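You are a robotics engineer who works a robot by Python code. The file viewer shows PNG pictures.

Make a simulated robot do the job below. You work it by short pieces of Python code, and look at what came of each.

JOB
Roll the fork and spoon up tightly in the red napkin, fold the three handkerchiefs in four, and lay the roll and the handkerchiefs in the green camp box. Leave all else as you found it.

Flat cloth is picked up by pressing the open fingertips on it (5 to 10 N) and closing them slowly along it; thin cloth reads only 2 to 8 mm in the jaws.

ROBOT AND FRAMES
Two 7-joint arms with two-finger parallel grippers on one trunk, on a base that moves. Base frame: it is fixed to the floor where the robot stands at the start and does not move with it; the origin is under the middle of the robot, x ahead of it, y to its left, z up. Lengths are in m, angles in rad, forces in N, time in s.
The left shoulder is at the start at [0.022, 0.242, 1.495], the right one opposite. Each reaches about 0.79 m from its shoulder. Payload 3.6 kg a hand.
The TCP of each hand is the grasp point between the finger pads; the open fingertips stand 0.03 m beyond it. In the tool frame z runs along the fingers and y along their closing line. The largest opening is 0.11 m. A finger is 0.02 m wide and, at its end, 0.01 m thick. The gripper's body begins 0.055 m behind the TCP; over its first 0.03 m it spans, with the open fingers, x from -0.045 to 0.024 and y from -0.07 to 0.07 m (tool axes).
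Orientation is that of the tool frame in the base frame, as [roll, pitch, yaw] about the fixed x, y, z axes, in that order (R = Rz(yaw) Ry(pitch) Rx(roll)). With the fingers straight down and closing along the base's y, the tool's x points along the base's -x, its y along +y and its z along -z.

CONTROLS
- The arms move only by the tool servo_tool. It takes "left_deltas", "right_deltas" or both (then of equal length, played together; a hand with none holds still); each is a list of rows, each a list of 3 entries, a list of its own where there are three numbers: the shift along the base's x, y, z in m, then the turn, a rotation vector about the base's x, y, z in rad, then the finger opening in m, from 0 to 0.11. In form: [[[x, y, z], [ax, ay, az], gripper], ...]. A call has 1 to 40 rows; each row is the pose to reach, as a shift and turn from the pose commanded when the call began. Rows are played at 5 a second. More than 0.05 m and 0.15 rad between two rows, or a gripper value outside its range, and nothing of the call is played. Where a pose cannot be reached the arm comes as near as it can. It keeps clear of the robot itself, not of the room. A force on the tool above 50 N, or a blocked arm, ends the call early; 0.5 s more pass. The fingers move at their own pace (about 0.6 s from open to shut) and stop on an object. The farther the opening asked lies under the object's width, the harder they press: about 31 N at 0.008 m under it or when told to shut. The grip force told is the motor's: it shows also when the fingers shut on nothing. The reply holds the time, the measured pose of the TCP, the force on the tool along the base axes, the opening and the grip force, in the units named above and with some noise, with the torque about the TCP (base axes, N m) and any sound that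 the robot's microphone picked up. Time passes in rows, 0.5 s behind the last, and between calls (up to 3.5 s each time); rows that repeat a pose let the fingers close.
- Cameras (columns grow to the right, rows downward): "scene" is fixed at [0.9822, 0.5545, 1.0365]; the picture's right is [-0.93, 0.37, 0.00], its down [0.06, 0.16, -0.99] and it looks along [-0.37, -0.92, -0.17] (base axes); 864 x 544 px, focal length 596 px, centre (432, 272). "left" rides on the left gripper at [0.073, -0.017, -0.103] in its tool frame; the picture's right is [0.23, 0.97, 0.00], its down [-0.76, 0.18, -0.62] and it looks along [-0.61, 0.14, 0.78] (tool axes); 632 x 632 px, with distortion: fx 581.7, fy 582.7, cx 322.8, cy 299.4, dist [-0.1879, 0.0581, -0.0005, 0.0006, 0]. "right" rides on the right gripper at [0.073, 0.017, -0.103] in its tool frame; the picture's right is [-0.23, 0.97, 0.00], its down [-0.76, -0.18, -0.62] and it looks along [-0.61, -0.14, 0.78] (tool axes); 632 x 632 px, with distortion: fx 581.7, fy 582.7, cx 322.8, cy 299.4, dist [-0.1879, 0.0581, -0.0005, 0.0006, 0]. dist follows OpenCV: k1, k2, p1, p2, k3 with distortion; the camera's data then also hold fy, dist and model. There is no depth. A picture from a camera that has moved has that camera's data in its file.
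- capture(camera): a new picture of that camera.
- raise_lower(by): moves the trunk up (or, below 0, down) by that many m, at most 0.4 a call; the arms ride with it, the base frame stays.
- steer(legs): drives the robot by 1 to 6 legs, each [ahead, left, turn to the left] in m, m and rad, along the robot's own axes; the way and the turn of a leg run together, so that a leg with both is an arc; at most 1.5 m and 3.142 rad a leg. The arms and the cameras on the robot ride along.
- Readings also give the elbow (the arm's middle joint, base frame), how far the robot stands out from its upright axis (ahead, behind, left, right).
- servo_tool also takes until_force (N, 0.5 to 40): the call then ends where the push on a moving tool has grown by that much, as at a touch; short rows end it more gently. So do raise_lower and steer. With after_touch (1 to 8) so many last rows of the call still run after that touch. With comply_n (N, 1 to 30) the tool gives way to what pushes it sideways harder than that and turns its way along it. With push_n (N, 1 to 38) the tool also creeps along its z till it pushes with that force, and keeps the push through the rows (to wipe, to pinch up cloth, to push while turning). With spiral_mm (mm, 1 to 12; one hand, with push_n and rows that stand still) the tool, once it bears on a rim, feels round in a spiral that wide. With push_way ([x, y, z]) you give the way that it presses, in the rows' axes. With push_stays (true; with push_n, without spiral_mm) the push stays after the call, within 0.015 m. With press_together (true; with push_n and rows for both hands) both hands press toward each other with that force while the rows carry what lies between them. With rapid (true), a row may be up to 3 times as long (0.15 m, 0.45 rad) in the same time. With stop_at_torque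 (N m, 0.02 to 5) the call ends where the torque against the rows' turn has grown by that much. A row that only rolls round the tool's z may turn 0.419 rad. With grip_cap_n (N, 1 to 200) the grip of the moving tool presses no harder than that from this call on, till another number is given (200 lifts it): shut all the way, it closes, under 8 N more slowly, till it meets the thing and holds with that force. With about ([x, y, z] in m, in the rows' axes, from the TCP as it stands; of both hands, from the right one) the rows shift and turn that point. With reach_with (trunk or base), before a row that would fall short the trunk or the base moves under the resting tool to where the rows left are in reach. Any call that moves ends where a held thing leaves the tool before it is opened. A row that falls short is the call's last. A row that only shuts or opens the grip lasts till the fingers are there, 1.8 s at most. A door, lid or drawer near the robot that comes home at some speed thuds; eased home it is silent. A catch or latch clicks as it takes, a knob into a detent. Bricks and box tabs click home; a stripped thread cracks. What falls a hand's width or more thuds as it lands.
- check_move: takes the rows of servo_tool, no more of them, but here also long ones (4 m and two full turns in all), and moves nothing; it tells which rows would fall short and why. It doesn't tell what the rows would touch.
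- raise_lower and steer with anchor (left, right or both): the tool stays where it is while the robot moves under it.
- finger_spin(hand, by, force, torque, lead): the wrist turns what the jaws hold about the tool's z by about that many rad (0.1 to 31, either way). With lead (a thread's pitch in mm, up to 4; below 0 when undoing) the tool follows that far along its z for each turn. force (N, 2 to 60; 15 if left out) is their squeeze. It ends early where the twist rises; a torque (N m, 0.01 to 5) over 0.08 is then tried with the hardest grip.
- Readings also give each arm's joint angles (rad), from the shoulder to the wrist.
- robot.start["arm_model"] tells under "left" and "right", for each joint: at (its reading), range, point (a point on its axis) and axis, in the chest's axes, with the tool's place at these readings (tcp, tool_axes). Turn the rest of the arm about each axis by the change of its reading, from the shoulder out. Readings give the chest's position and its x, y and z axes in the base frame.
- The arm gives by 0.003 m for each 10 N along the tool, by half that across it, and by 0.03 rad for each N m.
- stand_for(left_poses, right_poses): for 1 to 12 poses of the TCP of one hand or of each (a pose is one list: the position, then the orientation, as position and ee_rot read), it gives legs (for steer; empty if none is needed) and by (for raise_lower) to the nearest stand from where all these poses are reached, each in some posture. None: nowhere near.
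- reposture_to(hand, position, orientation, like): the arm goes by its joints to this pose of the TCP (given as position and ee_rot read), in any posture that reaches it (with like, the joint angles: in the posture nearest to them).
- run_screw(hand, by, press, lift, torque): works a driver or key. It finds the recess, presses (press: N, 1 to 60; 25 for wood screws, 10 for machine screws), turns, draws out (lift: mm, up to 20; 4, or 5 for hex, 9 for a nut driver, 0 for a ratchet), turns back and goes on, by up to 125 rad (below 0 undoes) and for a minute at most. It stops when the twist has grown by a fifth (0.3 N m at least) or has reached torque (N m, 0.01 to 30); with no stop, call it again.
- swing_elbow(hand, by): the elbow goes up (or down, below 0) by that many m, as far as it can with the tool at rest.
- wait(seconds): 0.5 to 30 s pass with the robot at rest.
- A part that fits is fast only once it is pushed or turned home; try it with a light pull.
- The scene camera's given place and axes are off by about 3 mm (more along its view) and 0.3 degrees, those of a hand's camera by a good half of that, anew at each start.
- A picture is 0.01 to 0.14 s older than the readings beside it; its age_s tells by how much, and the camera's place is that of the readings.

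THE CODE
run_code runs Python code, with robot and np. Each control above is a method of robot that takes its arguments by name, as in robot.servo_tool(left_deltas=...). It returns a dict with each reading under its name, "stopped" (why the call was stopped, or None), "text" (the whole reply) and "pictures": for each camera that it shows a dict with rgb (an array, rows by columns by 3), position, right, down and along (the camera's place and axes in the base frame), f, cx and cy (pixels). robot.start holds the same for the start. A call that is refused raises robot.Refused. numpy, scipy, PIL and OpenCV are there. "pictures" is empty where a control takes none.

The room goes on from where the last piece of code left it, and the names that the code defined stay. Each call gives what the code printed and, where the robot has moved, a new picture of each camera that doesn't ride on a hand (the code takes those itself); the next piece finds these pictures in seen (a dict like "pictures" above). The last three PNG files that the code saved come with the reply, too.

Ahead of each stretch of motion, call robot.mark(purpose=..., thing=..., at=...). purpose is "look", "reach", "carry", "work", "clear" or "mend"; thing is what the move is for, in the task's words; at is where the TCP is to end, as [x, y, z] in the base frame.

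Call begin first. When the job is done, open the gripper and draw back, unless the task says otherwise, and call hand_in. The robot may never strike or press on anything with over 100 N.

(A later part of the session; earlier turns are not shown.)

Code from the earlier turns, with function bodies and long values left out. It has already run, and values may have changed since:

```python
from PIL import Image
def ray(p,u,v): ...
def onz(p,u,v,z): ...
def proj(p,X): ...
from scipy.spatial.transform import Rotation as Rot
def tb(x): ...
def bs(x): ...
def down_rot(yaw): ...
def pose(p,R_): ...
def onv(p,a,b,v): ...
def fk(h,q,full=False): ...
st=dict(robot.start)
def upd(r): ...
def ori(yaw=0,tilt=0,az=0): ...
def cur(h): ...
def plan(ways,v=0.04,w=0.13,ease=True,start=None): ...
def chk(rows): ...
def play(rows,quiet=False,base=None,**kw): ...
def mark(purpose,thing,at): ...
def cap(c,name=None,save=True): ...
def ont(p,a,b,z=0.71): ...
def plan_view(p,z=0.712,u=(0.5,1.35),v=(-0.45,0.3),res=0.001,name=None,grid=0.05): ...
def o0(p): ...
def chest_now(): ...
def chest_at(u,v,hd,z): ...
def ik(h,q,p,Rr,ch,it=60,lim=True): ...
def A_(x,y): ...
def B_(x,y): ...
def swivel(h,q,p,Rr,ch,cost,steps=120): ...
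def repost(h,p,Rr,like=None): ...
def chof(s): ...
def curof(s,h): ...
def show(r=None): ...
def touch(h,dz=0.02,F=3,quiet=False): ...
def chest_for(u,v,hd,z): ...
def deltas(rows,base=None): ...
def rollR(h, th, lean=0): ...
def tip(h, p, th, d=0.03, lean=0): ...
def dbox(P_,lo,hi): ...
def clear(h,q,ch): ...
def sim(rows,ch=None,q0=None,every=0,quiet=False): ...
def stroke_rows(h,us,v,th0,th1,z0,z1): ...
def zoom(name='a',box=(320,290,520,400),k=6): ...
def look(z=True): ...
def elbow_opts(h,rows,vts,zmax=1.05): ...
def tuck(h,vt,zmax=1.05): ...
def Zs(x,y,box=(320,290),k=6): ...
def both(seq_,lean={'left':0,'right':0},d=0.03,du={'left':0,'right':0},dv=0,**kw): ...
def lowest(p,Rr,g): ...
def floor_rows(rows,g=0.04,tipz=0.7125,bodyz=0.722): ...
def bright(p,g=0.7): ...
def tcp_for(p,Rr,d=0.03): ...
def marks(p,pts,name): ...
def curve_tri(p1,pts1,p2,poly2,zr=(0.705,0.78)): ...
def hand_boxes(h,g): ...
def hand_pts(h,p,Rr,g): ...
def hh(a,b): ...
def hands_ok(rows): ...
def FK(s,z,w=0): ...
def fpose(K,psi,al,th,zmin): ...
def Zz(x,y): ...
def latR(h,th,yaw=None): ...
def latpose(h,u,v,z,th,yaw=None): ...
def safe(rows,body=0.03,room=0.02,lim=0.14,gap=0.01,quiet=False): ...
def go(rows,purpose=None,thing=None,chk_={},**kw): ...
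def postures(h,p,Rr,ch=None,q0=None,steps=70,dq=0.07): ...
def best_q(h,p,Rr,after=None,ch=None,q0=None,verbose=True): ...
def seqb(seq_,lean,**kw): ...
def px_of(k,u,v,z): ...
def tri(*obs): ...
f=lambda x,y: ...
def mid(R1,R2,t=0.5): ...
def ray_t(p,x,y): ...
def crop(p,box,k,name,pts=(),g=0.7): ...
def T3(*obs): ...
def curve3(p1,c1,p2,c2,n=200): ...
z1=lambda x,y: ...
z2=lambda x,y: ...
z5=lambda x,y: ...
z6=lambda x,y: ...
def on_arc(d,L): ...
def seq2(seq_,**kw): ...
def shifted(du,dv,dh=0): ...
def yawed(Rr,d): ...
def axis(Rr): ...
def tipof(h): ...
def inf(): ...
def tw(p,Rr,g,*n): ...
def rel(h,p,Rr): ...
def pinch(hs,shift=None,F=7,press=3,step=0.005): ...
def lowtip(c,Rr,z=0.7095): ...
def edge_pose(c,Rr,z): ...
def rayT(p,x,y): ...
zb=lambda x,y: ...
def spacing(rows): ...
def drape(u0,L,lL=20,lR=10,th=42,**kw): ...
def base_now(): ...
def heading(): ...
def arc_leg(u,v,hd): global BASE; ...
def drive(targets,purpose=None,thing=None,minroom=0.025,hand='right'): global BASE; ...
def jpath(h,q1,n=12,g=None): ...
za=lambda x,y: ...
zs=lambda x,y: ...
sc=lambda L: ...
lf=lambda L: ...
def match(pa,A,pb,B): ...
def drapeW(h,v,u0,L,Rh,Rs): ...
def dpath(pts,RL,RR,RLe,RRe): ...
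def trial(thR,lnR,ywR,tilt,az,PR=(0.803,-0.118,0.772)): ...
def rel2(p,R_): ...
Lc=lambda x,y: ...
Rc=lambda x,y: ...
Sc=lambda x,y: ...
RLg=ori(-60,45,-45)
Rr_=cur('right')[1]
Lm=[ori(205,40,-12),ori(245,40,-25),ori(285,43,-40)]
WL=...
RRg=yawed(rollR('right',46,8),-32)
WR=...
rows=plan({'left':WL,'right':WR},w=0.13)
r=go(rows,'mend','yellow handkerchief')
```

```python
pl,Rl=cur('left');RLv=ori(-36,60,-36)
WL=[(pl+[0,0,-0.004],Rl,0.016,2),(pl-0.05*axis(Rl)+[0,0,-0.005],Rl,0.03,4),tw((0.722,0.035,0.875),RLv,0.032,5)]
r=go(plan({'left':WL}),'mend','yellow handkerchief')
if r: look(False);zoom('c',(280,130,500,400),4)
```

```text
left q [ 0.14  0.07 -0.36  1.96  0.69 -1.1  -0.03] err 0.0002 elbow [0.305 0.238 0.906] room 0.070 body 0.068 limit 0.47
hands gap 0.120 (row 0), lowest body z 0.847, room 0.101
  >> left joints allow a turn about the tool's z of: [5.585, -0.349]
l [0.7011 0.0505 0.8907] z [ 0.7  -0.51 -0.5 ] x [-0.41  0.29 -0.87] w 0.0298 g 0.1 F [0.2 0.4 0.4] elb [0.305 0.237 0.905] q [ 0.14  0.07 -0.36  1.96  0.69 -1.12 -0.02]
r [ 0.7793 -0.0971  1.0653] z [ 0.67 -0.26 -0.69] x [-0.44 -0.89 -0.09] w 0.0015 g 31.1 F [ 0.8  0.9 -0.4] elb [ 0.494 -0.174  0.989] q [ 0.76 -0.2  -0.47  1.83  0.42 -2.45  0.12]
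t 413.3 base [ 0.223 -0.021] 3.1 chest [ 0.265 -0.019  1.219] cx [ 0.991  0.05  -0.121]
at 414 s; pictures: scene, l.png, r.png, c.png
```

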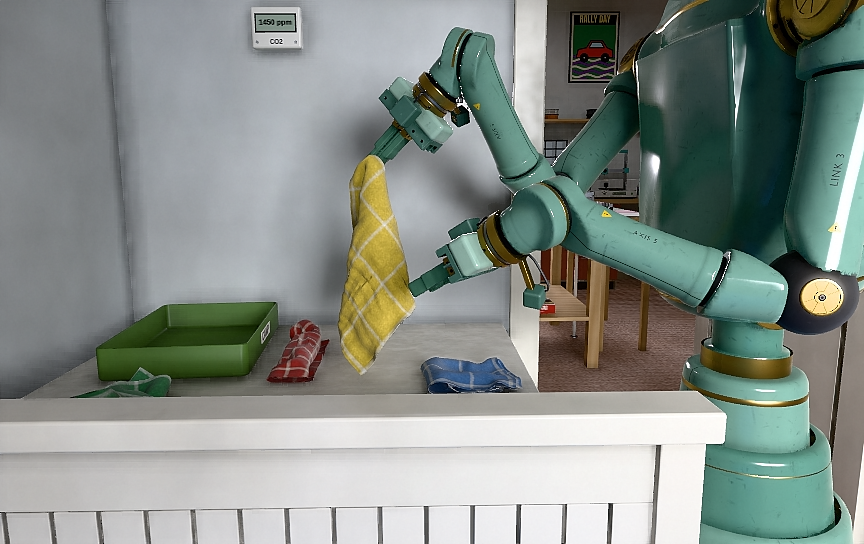

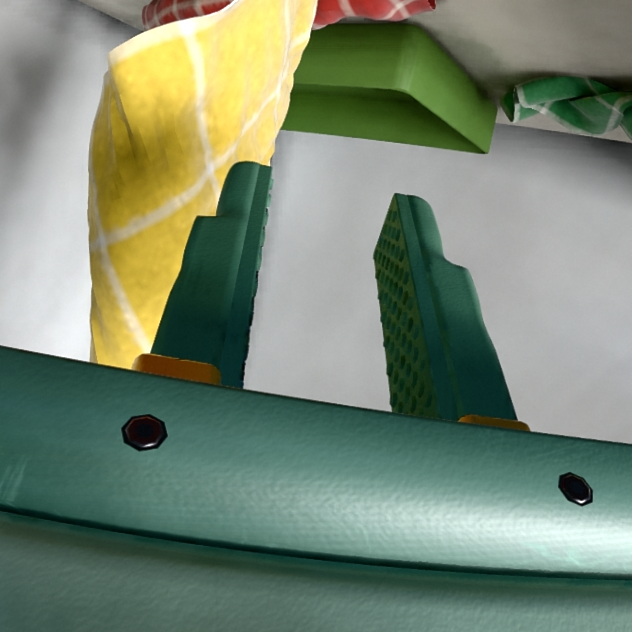

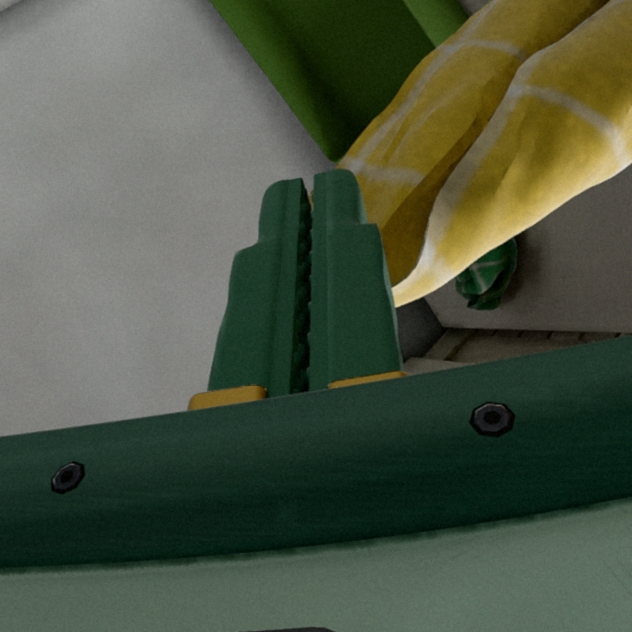

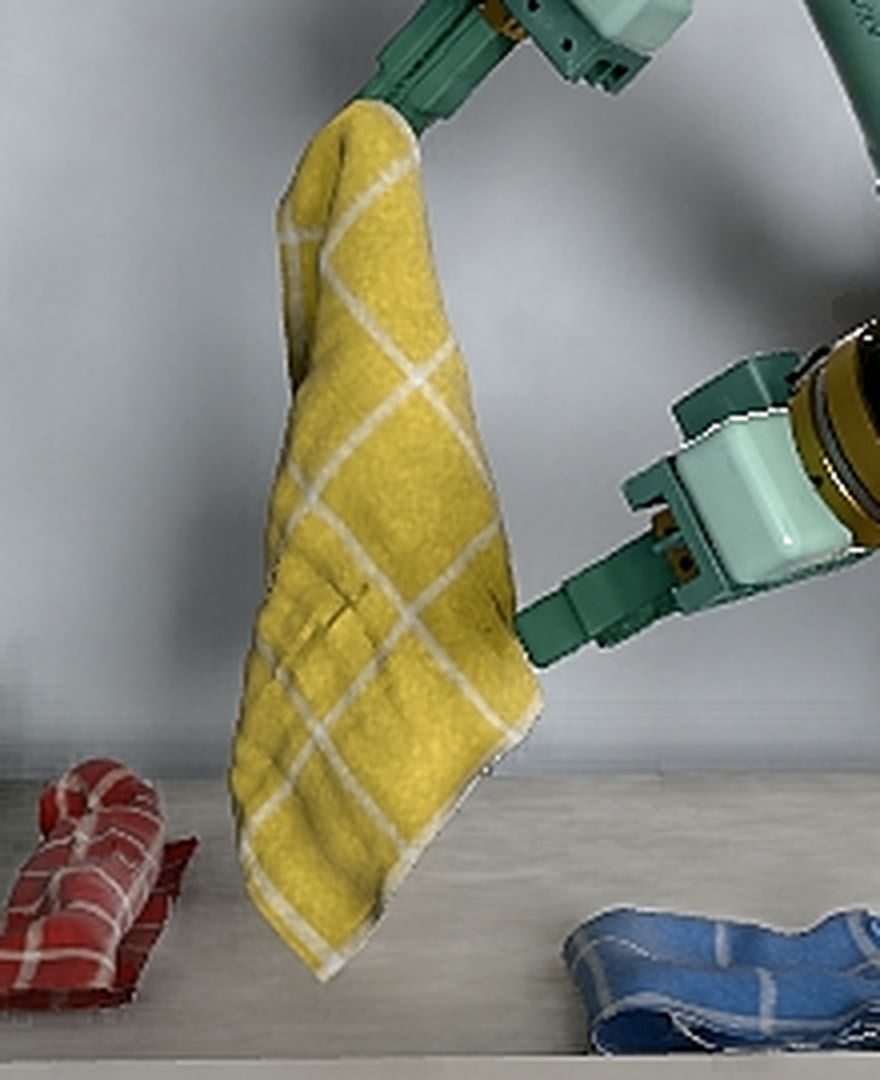

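```python
Rr_=cur('right')[1]
for yw,tl,az,vv in((200,45,20,-0.06),(200,45,0,-0.07),(190,42,35,-0.05),(215,45,10,-0.06)):
    Rn=ori(yw,tl,az);Rm_=ori((58+yw)/2,45,(az-21)/2)
    rows=plan({'right':[tw((0.80,(vv-0.105)/2,1.05),Rm_,0),tw((0.80,vv,1.05),Rn,0)]},w=0.12);print(yw,tl,az,len(rows['right']));safe(rows)
```

```text
200 45 20 20
right q [ 1.07  0.38 -0.85  1.95  1.16 -1.95 -1.78] err 0.0000 elbow [ 0.555 -0.343  1.059] room -0.006 body 0.073 limit 0.23
NOT SAFE right (np.float64(0.0), np.float64(-0.006), np.float64(0.073), np.float64(0.23))
hands gap 0.132 (row 0), lowest body z 1.050, room 0.227
200 45 0 20
right q [ 1.12  0.29 -0.94  1.91  1.17 -2.29 -1.62] err 0.0000 elbow [ 0.566 -0.311  1.066] room 0.028 body 0.072 limit 0.23
hands gap 0.132 (row 0), lowest body z 1.050, room 0.236
190 42 35 18
right q [ 1.01  0.33 -0.69  1.88  1.3  -1.91 -1.72] err 0.0000 elbow [ 0.549 -0.331  1.045] room 0.004 body 0.073 limit 0.24
NOT SAFE right (np.float64(0.0), np.float64(0.004), np.float64(0.073), np.float64(0.24))
hands gap 0.132 (row 0), lowest body z 1.050, room 0.217
215 45 10 22
right q [ 1.15  0.36 -0.97  1.93  1.16 -2.07 -1.92] err 0.0000 elbow [ 0.567 -0.334  1.077] room 0.008 body 0.072 limit 0.23
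NOT SAFE right (np.float64(0.0), np.float64(0.008), np.float64(0.072), np.float64(0.23))
hands gap 0.131 (row 0), lowest body z 1.049, room 0.234
at 414 s; pictures: none, as the robot has not moved
```

```python
Rn=ori(198,45,2);Rm_=ori(128,45,-12);RLv=ori(-55,55,-55);Rl=cur('left')[1]
rows=plan({'right':[tw((0.80,-0.065,1.05),Rm_,0),tw((0.80,-0.025,1.05),Rn,0)],'left':[tw((0.72,0.08,0.875),mid(Rl,RLv,0.5),0.032),tw((0.725,0.115,0.875),RLv,0.032)]},w=0.12)
r=go(rows,'mend','yellow handkerchief',chk_={'room':0.035})
if r: look(False);zoom('c',(280,130,500,400),4)
```

```text
right q [ 1.16  0.18 -0.99  1.81  1.13 -2.26 -1.55] err 0.0000 elbow [ 0.575 -0.278  1.073] room 0.062 body 0.071 limit 0.22
left q [ 0.33  0.44 -0.33  1.83  1.4  -1.25 -0.31] err 0.0002 elbow [0.353 0.352 0.942] room 0.076 body 0.074 limit 0.50
hands gap 0.134 (row 0), lowest body z 0.848, room 0.064
  >> left joints allow a turn about the tool's z of: [2.793, -3.316]
  >> right joints allow a turn about the tool's z of: [2.618, -1.571]
l [0.7109 0.1352 0.892 ] z [ 0.47 -0.67 -0.58] x [-0.33  0.47 -0.82] w 0.0298 g 0.1 F [0.  0.2 0.6] elb [0.352 0.352 0.942] q [ 0.33  0.44 -0.33  1.83  1.4  -1.26 -0.3 ]
r [ 0.7793 -0.0258  1.0715] z [ 0.7   0.03 -0.71] x [0.67 0.3  0.68] w 0.0015 g 30.9 F [ 0.4  0.3 -0.4] elb [ 0.575 -0.279  1.074] q [ 1.17  0.19 -1.    1.81  1.14 -2.26 -1.55]
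t 418.4 base [ 0.223 -0.021] 3.1 chest [ 0.265 -0.019  1.219] cx [ 0.991  0.05  -0.121]
at 419 s; pictures: scene, l.png, r.png, c.png
```

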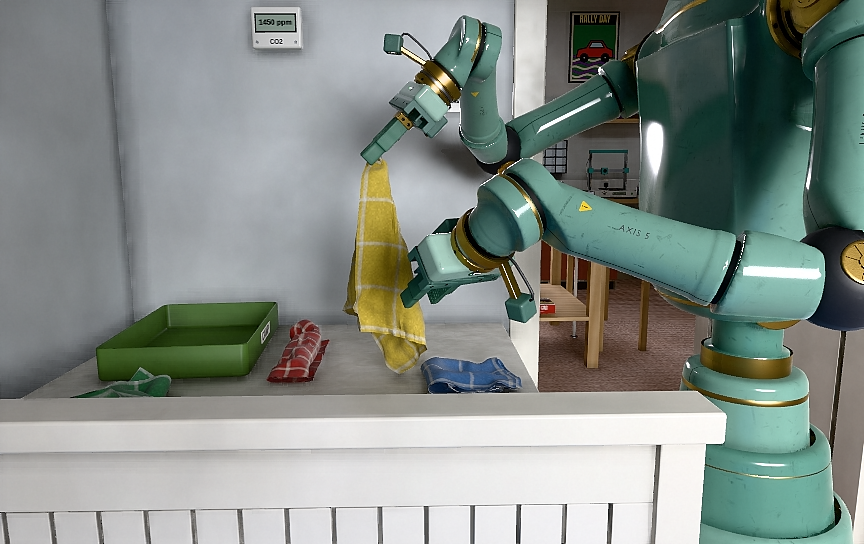

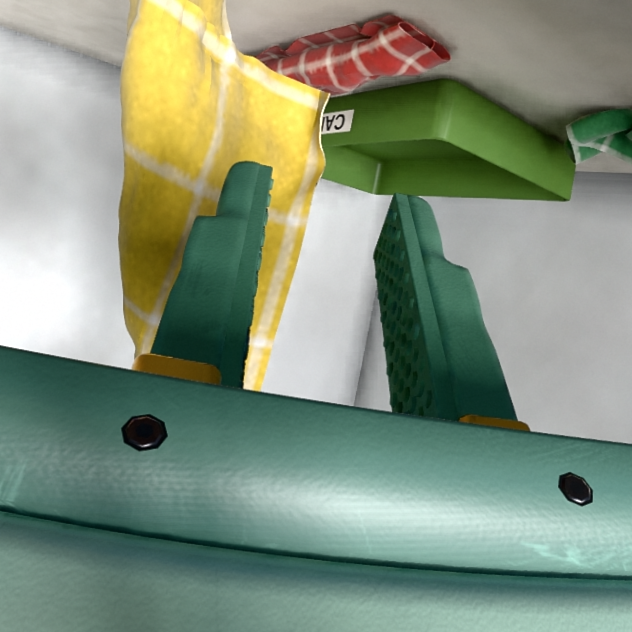

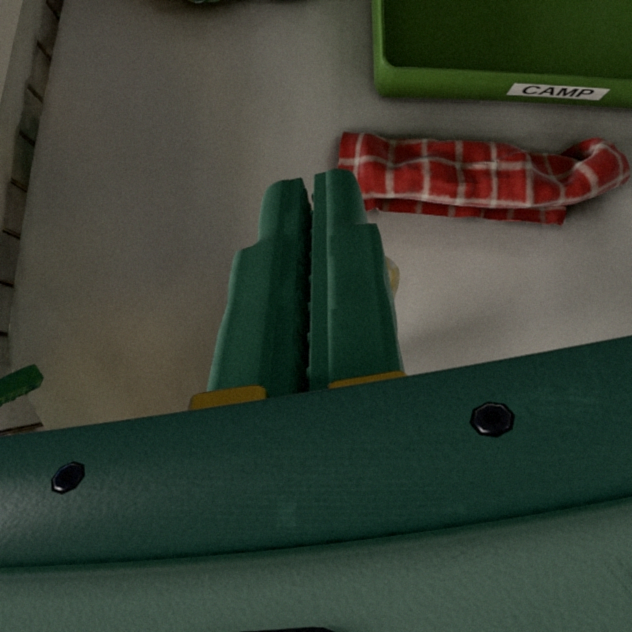

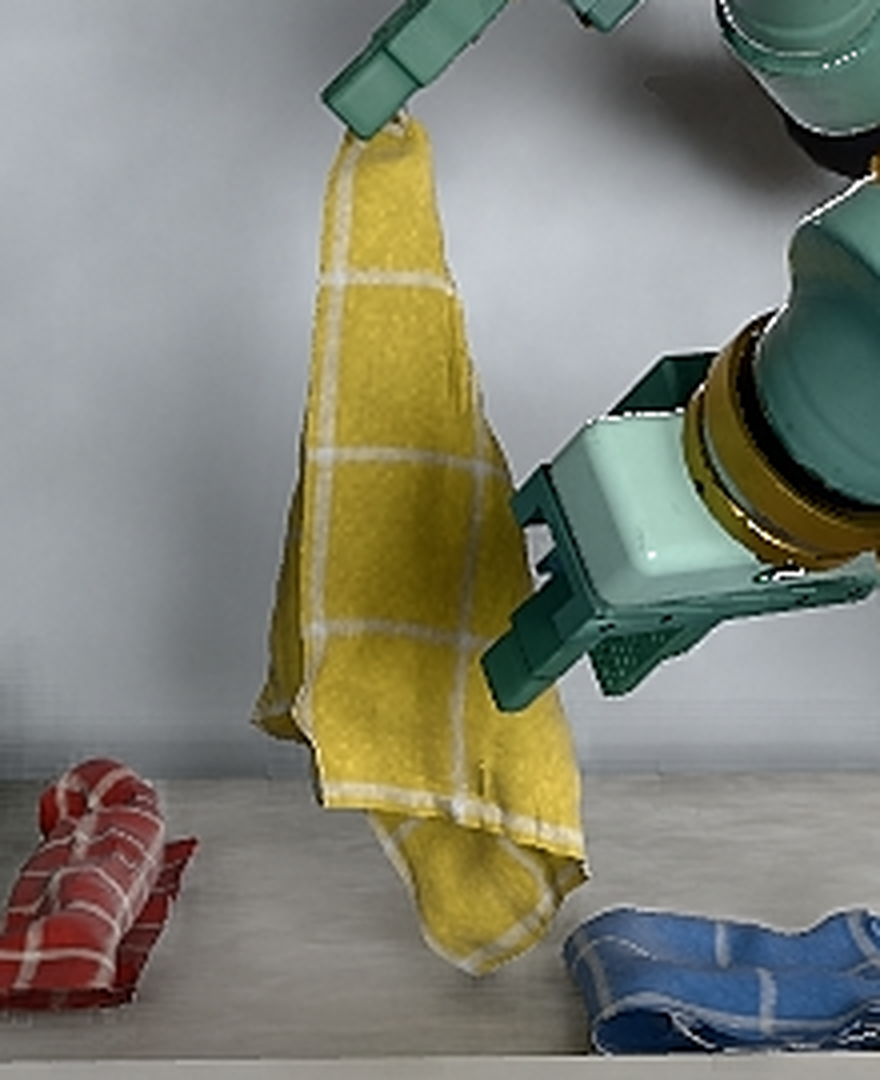

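```python
def rollY(yaw,th,lean=0):  # hand yawed about its own axis, then leant (to the left) and pitched forward
    return Rot.from_rotvec([0,-np.radians(th),0])*ori(yaw,lean,90)
for yw in(225,240,255):
  for ln in(0,15):
    Rh=rollY(yw,42,ln);ph=tcp_for((0.765,-0.135,0.985),Rh)
    print(yw,ln,end=' ');qb=best_q('right',ph,Rh,after=drapeW('right',-0.135,0.748,0.24,Rh,Rh))
```

```text
225 0 best (array([ 0.55,  0.04, -0.4 ,  2.1 ,  0.7 , -2.28, -2.7 ]), array([ 0.45 , -0.251,  0.943]), array([0.024, 0.09 , 0.18 , 0.   ]))
225 15 best (array([ 0.53,  0.23, -0.34,  2.14,  0.99, -2.03, -2.77]), array([ 0.447, -0.314,  0.948]), array([-0.026,  0.123,  0.   ,  0.   ]))
240 0 best (array([ 0.65,  0.24, -0.57,  2.1 ,  0.9 , -2.29, -2.7 ]), array([ 0.477, -0.309,  0.965]), array([-0.006,  0.131,  0.07 ,  0.   ]))
240 15 best None
255 0 best (array([ 0.66,  0.24, -0.57,  2.1 ,  0.9 , -2.29, -2.95]), array([ 0.477, -0.31 ,  0.966]), array([-0.032,  0.132,  0.   ,  0.   ]))
255 15 best None
at 419 s; pictures: none, as the robot has not moved
```

```python
cap('left','y30l',save=False);cap('scene','y30s',save=False);crop('y30l',(100,0,380,280),3.4,'a',g=1.3);crop('y30s',(335,270,435,380),9,'b',g=1.0);
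```

```text
at 419 s; pictures: a.png, b.png
```

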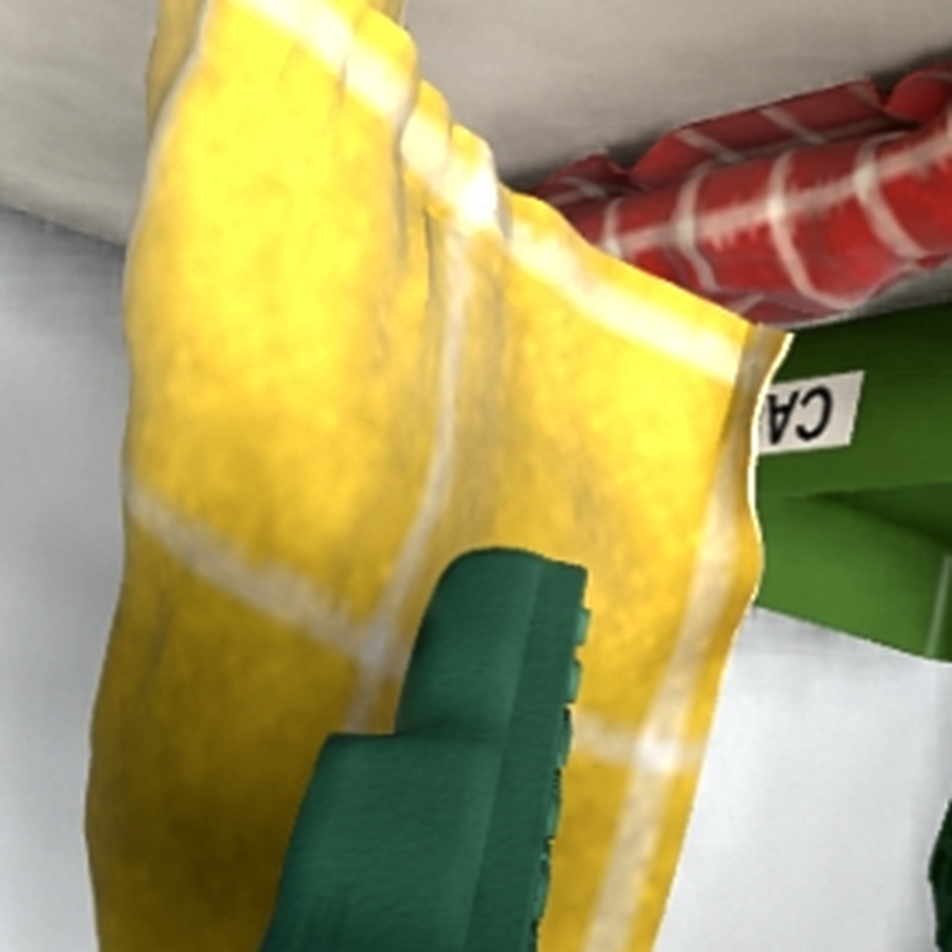

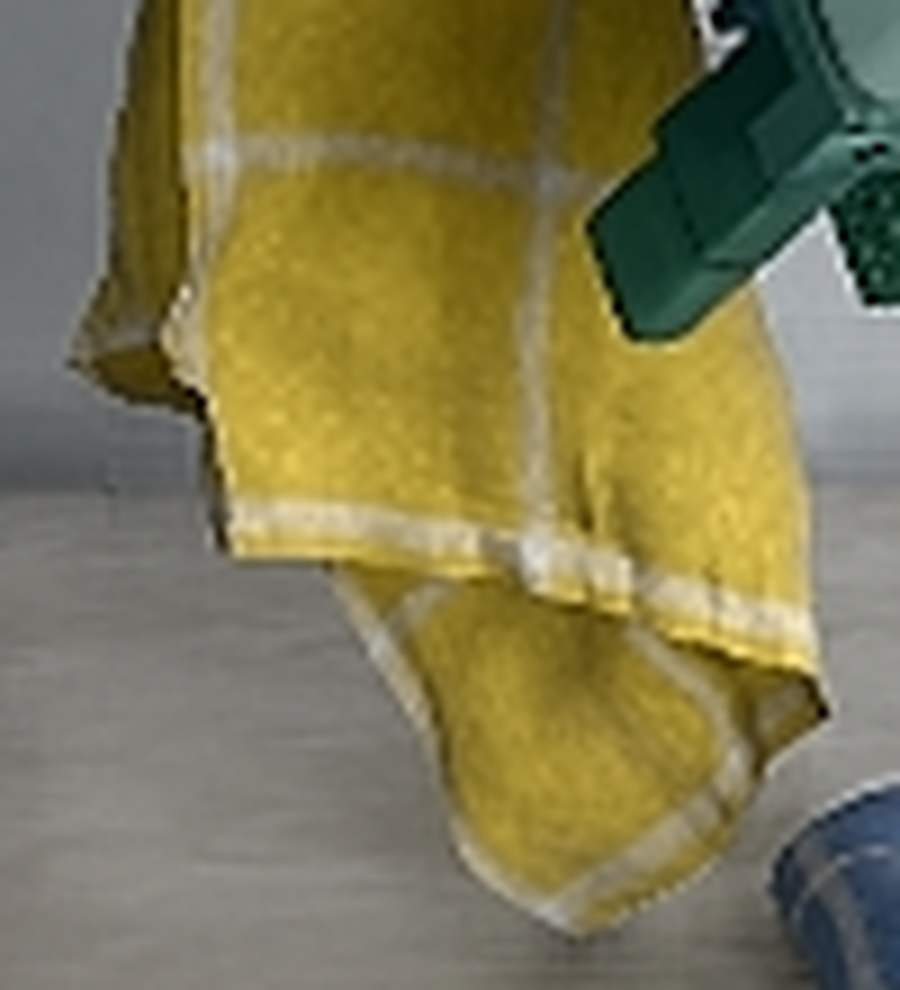

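```python
Lc=lambda x,y:('y30l',100+x/3.4-.5,y/3.4-.5);Sc=lambda x,y:('y30s',335+x/9-.5,270+y/9-.5)
for nm,a_,b_ in[('ridge',Lc(750,325),Sc(232,558)),('tip',Lc(793,335),Sc(218,548)),('stripe bottom',Lc(478,195),Sc(540,562)),('stripe side',Lc(655,752),Sc(220,155)),('cross',Lc(375,655),Sc(548,178))]: print(nm,T3(a_,b_))
Rn=cur('right')[1]
for yw,az,uu in((258,15,0.775),(265,20,0.775),(255,25,0.77)):
    R2=ori(yw,42,az);rows=plan({'right':[tw((uu,-0.02,1.065),R2,0)]},w=0.12);print(yw,az);safe(rows)
```

```text
ridge (array([ 0.8158, -0.0069,  0.7985]), [0.0026, 0.0026])
tip (array([0.8158, 0.0055, 0.8026]), [0.0008, 0.0008])
stripe bottom (array([7.617e-01, 4.000e-04, 7.997e-01]), [0.002, 0.002])
stripe side (array([ 8.123e-01, -8.000e-04,  8.680e-01]), [0.0019, 0.0019])
cross (array([ 0.7619, -0.0065,  0.863 ]), [0.0023, 0.0023])
258 15
right q [ 1.3   0.33 -1.09  1.92  1.33 -2.08 -2.49] err 0.0000 elbow [ 0.586 -0.32   1.113] room 0.022 body 0.154 limit 0.51
hands gap 0.160 (row 0), lowest body z 1.072, room 0.305
265 20
right q [ 1.3   0.36 -1.09  1.94  1.33 -1.98 -2.66] err 0.0000 elbow [ 0.584 -0.331  1.115] room 0.011 body 0.154 limit 0.35
NOT SAFE right (np.float64(0.0), np.float64(0.011), np.float64(0.154), np.float64(0.35))
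hands gap 0.160 (row 0), lowest body z 1.071, room 0.295
255 25
right q [ 1.25  0.38 -1.03  1.96  1.33 -1.95 -2.52] err 0.0000 elbow [ 0.579 -0.337  1.104] room 0.011 body 0.155 limit 0.48
NOT SAFE right (np.float64(0.0), np.float64(0.011), np.float64(0.155), np.float64(0.48))
hands gap 0.161 (row 0), lowest body z 1.076, room 0.277
at 419 s; pictures: none, as the robot has not moved
```

```python
R2=ori(260,42,12);Rl=cur('left')[1]
for az,tl in((-98,46),(-108,44)):
    RLc=ori(az,tl,az);ax=axis(RLc);Cg=np.array([0.748,0.036,0.817])
    W={'right':[tw((0.785,-0.005,1.06),mid(Rn,R2,0.5),0),tw((0.772,0.008,1.065),R2,0),tw((0.772,0.008,1.065),R2,0)],'left':[tw((0.735,0.135,0.875),mid(Rl,RLc,0.5),0.032),tw(Cg-0.085*ax+[0,0.02,0],RLc,0.032),tw(Cg+0.015*ax+[0,0,0.006],RLc,0.032)]}
    rows=plan(W,w=0.12);safe(rows)
```

```text
right q [ 1.33  0.23 -1.13  1.86  1.33 -2.15 -2.46] err 0.0002 elbow [ 0.593 -0.288  1.118] room 0.049 body 0.152 limit 0.54
left q [ 0.84  0.16 -0.62  0.97  1.8  -1.68 -0.94] err 0.0002 elbow [0.494 0.267 0.999] room 0.109 body 0.132 limit 0.56
hands gap 0.138 (row 13), lowest body z 0.823, room 0.051
right q [ 1.33  0.23 -1.13  1.86  1.33 -2.15 -2.46] err 0.0002 elbow [ 0.593 -0.288  1.118] room 0.049 body 0.152 limit 0.54
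left q [ 0.95  0.1  -0.67  0.78  1.87 -1.8  -1.07] err 0.0002 elbow [0.518 0.248 1.024] room 0.110 body 0.129 limit 0.50
hands gap 0.131 (row 12), lowest body z 0.828, room 0.054
at 419 s; pictures: none, as the robot has not moved
```

```python
RLc=ori(-98,46,-98);ax=axis(RLc)
W={'right':[tw((0.785,-0.005,1.06),mid(Rn,R2,0.5),0),tw((0.772,0.008,1.065),R2,0)],'left':[tw((0.74,0.13,0.875),mid(Rl,RLc,0.5),0.032),tw(Cg-0.075*ax+[0,0.02,0],RLc,0.032)]}
r=go(plan(W,w=0.10),'reach','yellow handkerchief')
if r:
    robot.wait(seconds=1.0);cap('left','y31l');cap('scene','y31s',save=False);crop('y31s',(335,230,455,380),6.5,'b',g=1.0)
```

```text
right q [ 1.33  0.23 -1.13  1.86  1.33 -2.15 -2.46] err 0.0002 elbow [ 0.593 -0.288  1.118] room 0.049 body 0.152 limit 0.54
left q [ 0.89  0.34 -0.58  1.09  2.02 -1.88 -0.82] err 0.0000 elbow [0.494 0.324 1.019] room 0.107 body 0.155 limit 0.73
hands gap 0.153 (row 11), lowest body z 0.863, room 0.070
  >> left joints allow a turn about the tool's z of: [2.269, -4.363]
  >> right joints allow a turn about the tool's z of: [3.84, -0.524]
l [0.7587 0.1303 0.8896] z [-0.11 -0.72 -0.69] x [ 0.1   0.68 -0.72] w 0.0298 g 0.0 F [0.1 0.1 0.2] elb [0.495 0.325 1.02 ] q [ 0.9   0.34 -0.59  1.09  2.03 -1.88 -0.83]
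r [0.7527 0.0041 1.0865] z [ 0.65  0.14 -0.74] x [0.08 0.96 0.25] w 0.0015 g 31.0 F [ 0.4  0.8 -0.8] elb [ 0.592 -0.289  1.118] q [ 1.33  0.22 -1.13  1.86  1.33 -2.15 -2.47]
t 421.9 base [ 0.223 -0.021] 3.1 chest [ 0.265 -0.019  1.218] cx [ 0.991  0.05  -0.121]
at 423 s; pictures: scene, y31l.png, b.png
```

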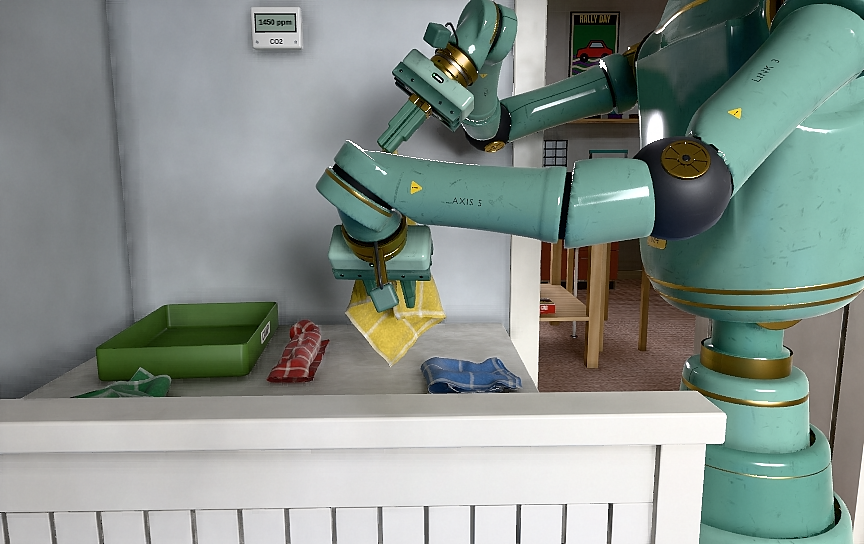

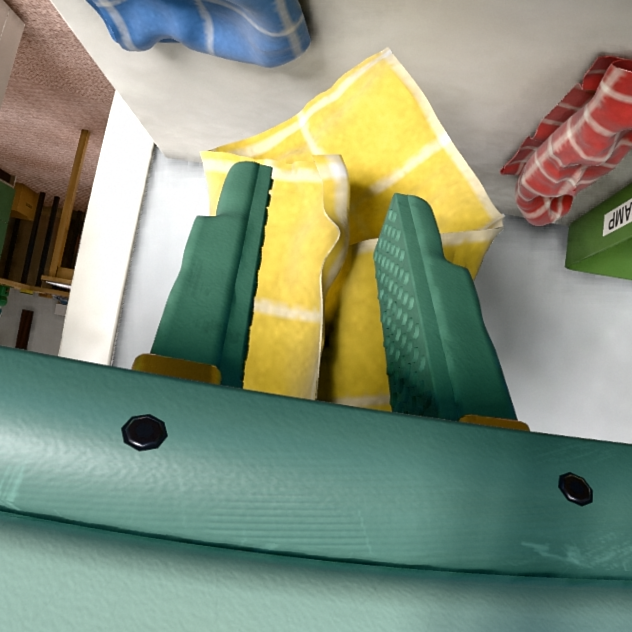

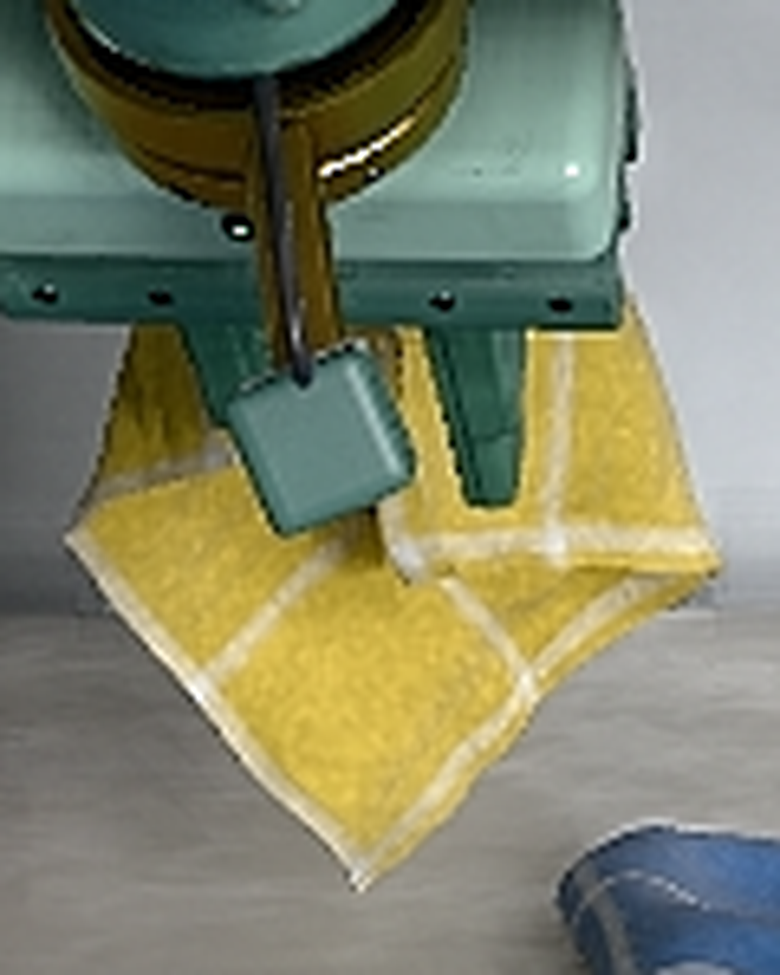

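```python
Sc=lambda x,y:('y31s',335+x/6.5-.5,230+y/6.5-.5)
p,R_=cur('left');M=R_.as_matrix()
for a_,b_ in(((314,155),(418,583)),((343,156),(393,562))):
    X,res=T3(('y31l',*a_),Sc(*b_));print(X,res,((X-p)@M).round(4))
r=go(plan({'left':[(p+M@np.array([0.0,0.003,0.045]),R_,0.034,4)]}),'reach','yellow handkerchief')
if r:
    cap('left','y32l',save=False);cap('scene','y32s',save=False)
    Image.fromarray(np.hstack([crop('y31l',(200,110,420,340),3.5,None,g=1.5),crop('y32l',(200,110,420,340),3.5,None,g=1.5)])).save('a.png')
```

```text
[0.7508 0.037  0.8282] [0.0035, 0.0035] [-0.0202  0.0057  0.11  ]
[0.7596 0.038  0.83  ] [0.0019, 0.0019] [-0.0199  0.0142  0.1071]
left q [ 0.87  0.26 -0.6   1.02  1.93 -1.79 -0.9 ] err 0.0002 elbow [0.496 0.299 1.009] room 0.148 body 0.150 limit 0.66
hands gap 0.151 (row 1), lowest body z 0.847, room 0.054
  >> left joints allow a turn about the tool's z of: [2.094, -4.363]
l [0.7574 0.0975 0.8596] z [-0.1  -0.72 -0.69] x [ 0.1   0.68 -0.72] w 0.0328 g 0.0 F [0.1 0.  0.3] elb [0.496 0.3   1.009] q [ 0.87  0.26 -0.6   1.02  1.93 -1.79 -0.9 ]
r [0.7525 0.0041 1.087 ] z [ 0.65  0.14 -0.74] x [0.08 0.96 0.25] w 0.0015 g 31.0 F [ 0.5  0.6 -0.5] elb [ 0.593 -0.289  1.118] q [ 1.33  0.22 -1.13  1.86  1.33 -2.15 -2.46]
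t 424.9 base [ 0.223 -0.021] 3.1 chest [ 0.265 -0.019  1.219] cx [ 0.991  0.05  -0.121]
at 425 s; pictures: scene, a.png
```

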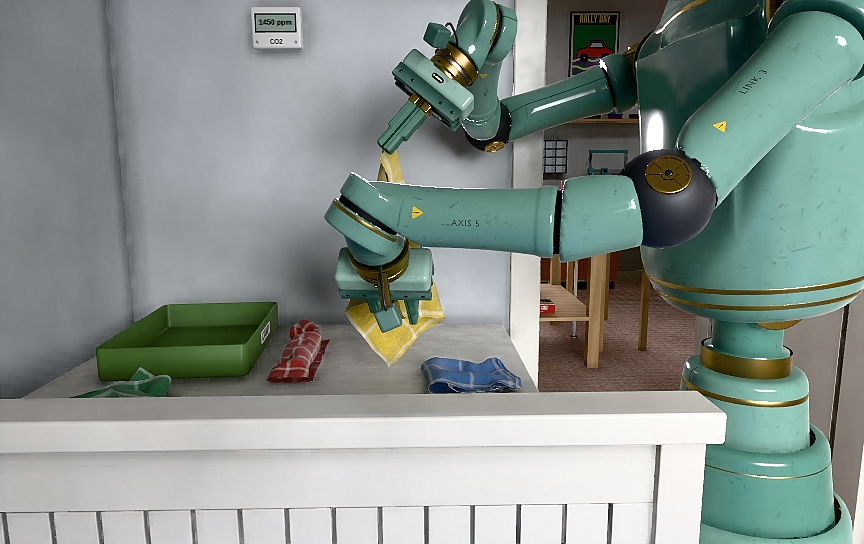

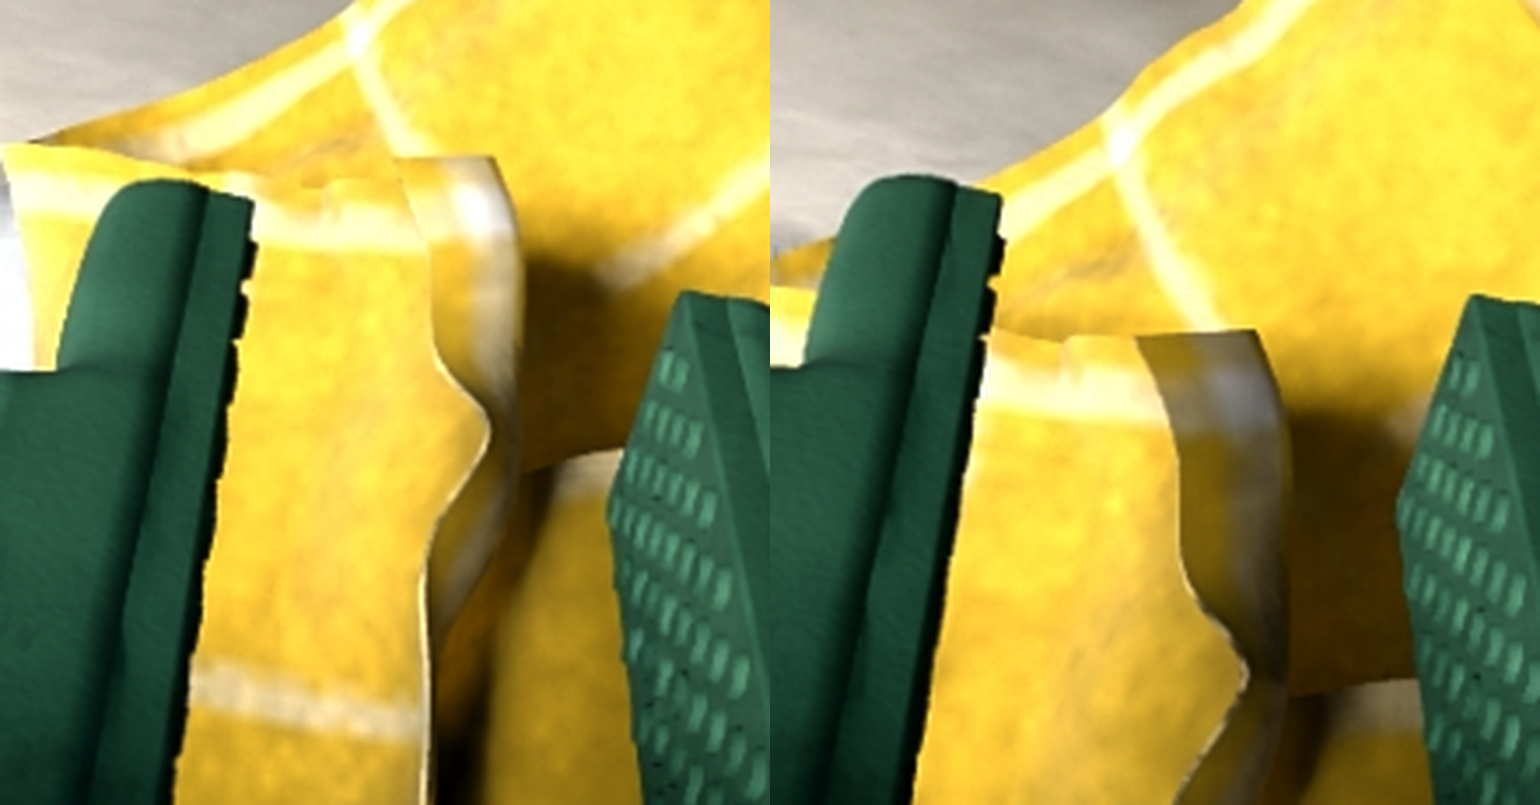

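```python
A=lambda x,y:('y31l',200+x/3.5-.5,110+y/3.5-.5);B=lambda x,y:('y32l',200+(x-770)/3.5-.5,110+y/3.5-.5)
p,R_=cur('left');M=R_.as_matrix();Q={}
for nm,a_,b_ in[('tip',A(395,158),B(1137,337)),('ridge',A(494,157),B(1255,330)),('wave',A(489,425),B(1248,680)),('nick',A(328,183),B(1068,340))]:
    X,res=T3(a_,b_);Q[nm]=X;print(nm,X,res,((X-p)@M).round(4))
```

```text
tip [0.7504 0.0935 0.8466] [0.0026, 0.0026] [ 0.006  -0.0064  0.0126]
ridge [0.7581 0.048  0.8303] [0.0007, 0.0007] [-0.0126  0.0076  0.0556]
wave [0.7625 0.0489 0.8606] [0.0001, 0.0001] [-0.0335  0.0118  0.0336]
nick [ 0.7231 -0.1526  0.7759] [0.0064, 0.0064] [-0.1139  0.0011  0.2403]
at 425 s; pictures: none, as the robot has not moved
```

```python
r=go(plan({'left':[(p+M@np.array([-0.0165,0.003,0.039]),R_,0.03,4)]}),'reach','yellow handkerchief')
if r:
    cap('left','y33l',save=False);crop('y33l',(200,110,440,400),3.5,'a',g=1.2)
```

```text
left q [ 0.86  0.18 -0.62  0.98  1.85 -1.71 -0.92] err 0.0001 elbow [0.497 0.275 1.004] room 0.141 body 0.137 limit 0.58
hands gap 0.135 (row 3), lowest body z 0.833, room 0.048
  >> left joints allow a turn about the tool's z of: [2.094, -4.014]
l [0.7542 0.0579 0.8447] z [-0.1  -0.72 -0.69] x [ 0.1   0.68 -0.72] w 0.0298 g 0.0 F [-0.1  0.2  0.2] elb [0.497 0.275 1.004] q [ 0.86  0.18 -0.62  0.99  1.85 -1.71 -0.92]
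r [0.7525 0.0043 1.087 ] z [ 0.65  0.14 -0.74] x [0.08 0.96 0.25] w 0.0015 g 31.2 F [ 0.5  0.6 -0.6] elb [ 0.594 -0.288  1.118] q [ 1.33  0.22 -1.13  1.86  1.33 -2.15 -2.46]
t 426.3 base [ 0.223 -0.021] 3.1 chest [ 0.265 -0.019  1.219] cx [ 0.991  0.05  -0.121]
at 426 s; pictures: scene, a.png
```

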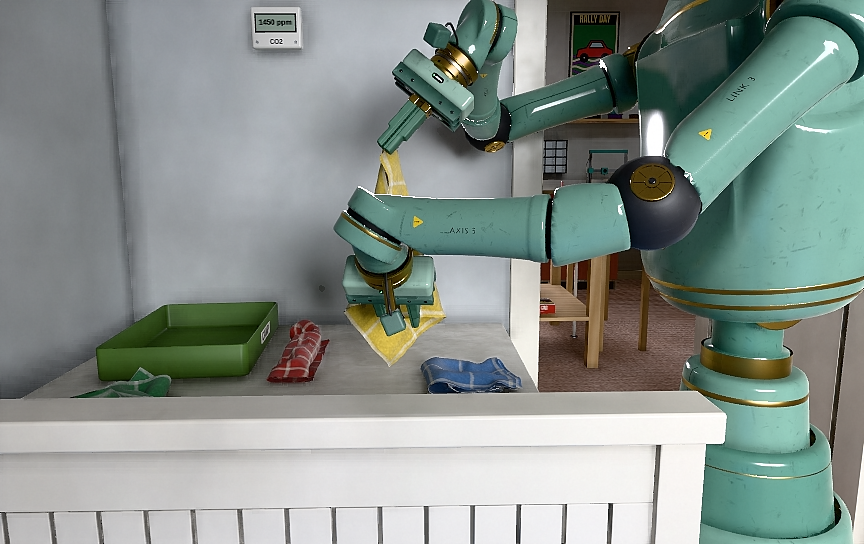

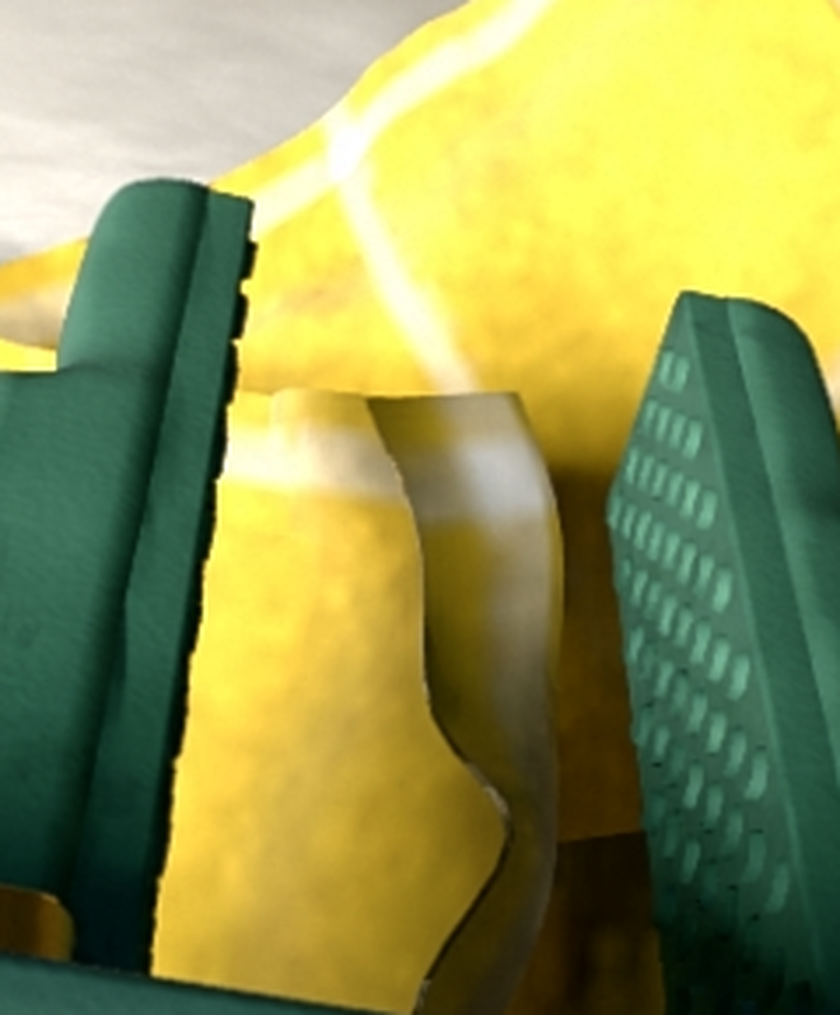

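```python
Cc=lambda x,y:('y33l',200+x/3.5-.5,110+y/3.5-.5)
p,R_=cur('left');M=R_.as_matrix()
for nm,o in[('tip',(B(1137,337),Cc(365,396))),('ridge',(A(494,157),B(1255,330),Cc(518,393))),('ridge2',(B(1255,330),Cc(518,393))),('wave',(A(489,425),B(1248,680),Cc(510,830)))]:
    X,res=T3(*o);print(nm,X,res,((X-p)@M).round(4))
```

```text
tip [0.7505 0.0962 0.8437] [0.001, 0.001] [ 0.0266 -0.009  -0.0264]
ridge [0.7581 0.0351 0.8262] [0.0002, 0.0002, 0.0002] [-0.0018  0.0071  0.0287]
ridge2 [0.7576 0.0892 0.8403] [0.0008, 0.0008] [ 0.0249 -0.001  -0.0197]
wave [0.7625 0.0444 0.8596] [0.0001, 0.0006, 0.0006] [-0.0192  0.0101 -0.0015]
at 426 s; pictures: none, as the robot has not moved
```

```python
p2=p+M@np.array([-0.003,0.003,0.0095])
mark('reach','yellow handkerchief',p2)
r=play({'left':[(p+(p2-p)*0.6,R_,0.03),(p2,R_,0.026),(p2,R_,0.0)]})
cap('left','y34l');
```

```text
>> left joints allow a turn about the tool's z of: [2.094, -4.014]
l [0.7562 0.0484 0.8395] z [-0.1  -0.72 -0.69] x [ 0.1   0.68 -0.72] w 0.0015 g 30.7 F [-0.2  0.3  0.5] elb [0.5   0.266 1.005] q [ 0.87  0.16 -0.63  0.94  1.83 -1.69 -0.94]
r [0.7525 0.0041 1.087 ] z [ 0.65  0.14 -0.74] x [0.08 0.96 0.25] w 0.0015 g 31.6 F [ 0.6  0.5 -0.5] elb [ 0.593 -0.289  1.118] q [ 1.33  0.22 -1.13  1.86  1.33 -2.15 -2.46]
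t 427.6 base [ 0.223 -0.021] 3.1 chest [ 0.265 -0.019  1.219] cx [ 0.991  0.05  -0.121]
at 428 s; pictures: scene, y34l.png
```

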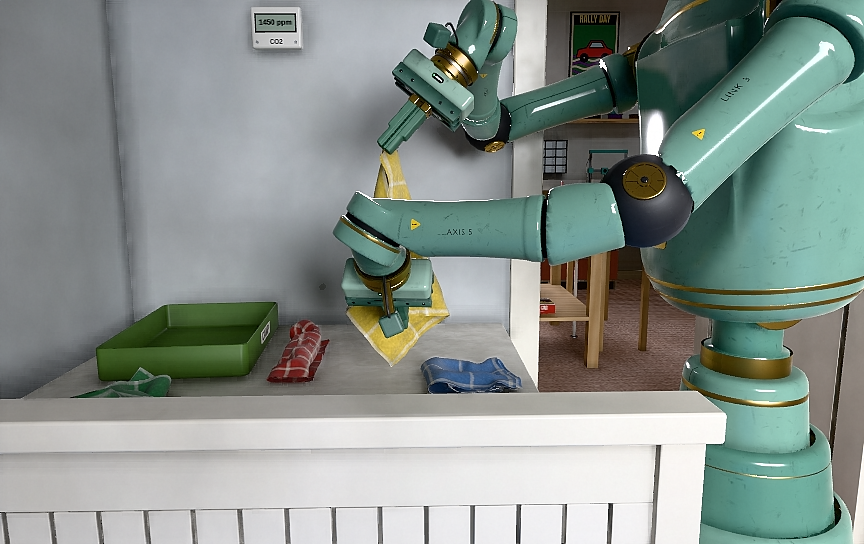

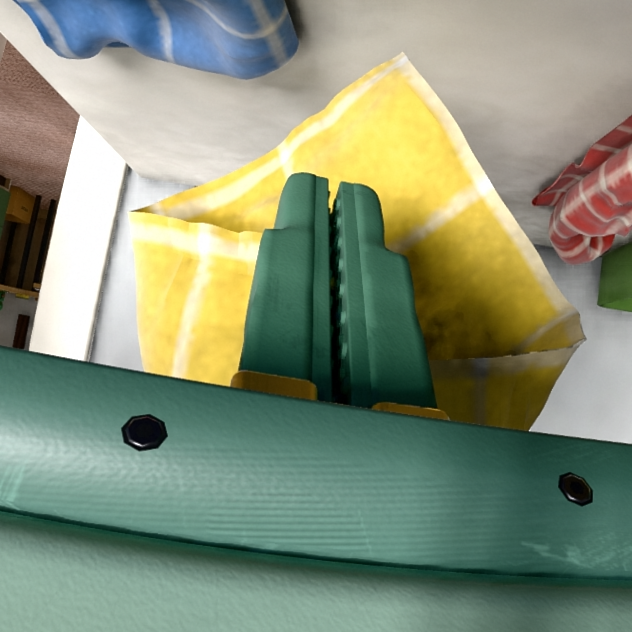

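```python
RRh=rollY(208,42,0);ph=tcp_for((0.775,-0.095,1.005),RRh)
qb=best_q('right',ph,RRh,after=[tw((0.765,-0.145,0.99),RRh,0)]+drapeW('right',-0.155,0.745,0.245,RRh,RRh))
jpath('right',qb,n=12)
q0=np.array(st['right_joint angles']);c_,C_=chest_now()
print([round(float(np.linalg.norm((lambda f:C_@(f[0]+0.03*f[1][:,2])+c_)(fk('right',q0+(qb-q0)*t)[:2])-tipof('left'))),3) for t in np.linspace(0,1,9)])
```

```text
best (array([ 0.58, -0.18, -0.37,  2.01,  0.52, -2.28, -2.52]), array([ 0.453, -0.184,  0.955]), array([0.041, 0.055, 0.22 , 0.   ]))
joint path room/body [0.063 0.055] tips [(0.77, 0.024, 1.074), (0.775, 0.021, 1.08), (0.783, -0.013, 1.067), (0.781, -0.072, 1.025)]
hands gap 0.134 (row 0), lowest body z 1.030, room 0.244
[0.248, 0.254, 0.259, 0.262, 0.262, 0.256, 0.246, 0.234, 0.224]
at 428 s; pictures: none, as the robot has not moved
```

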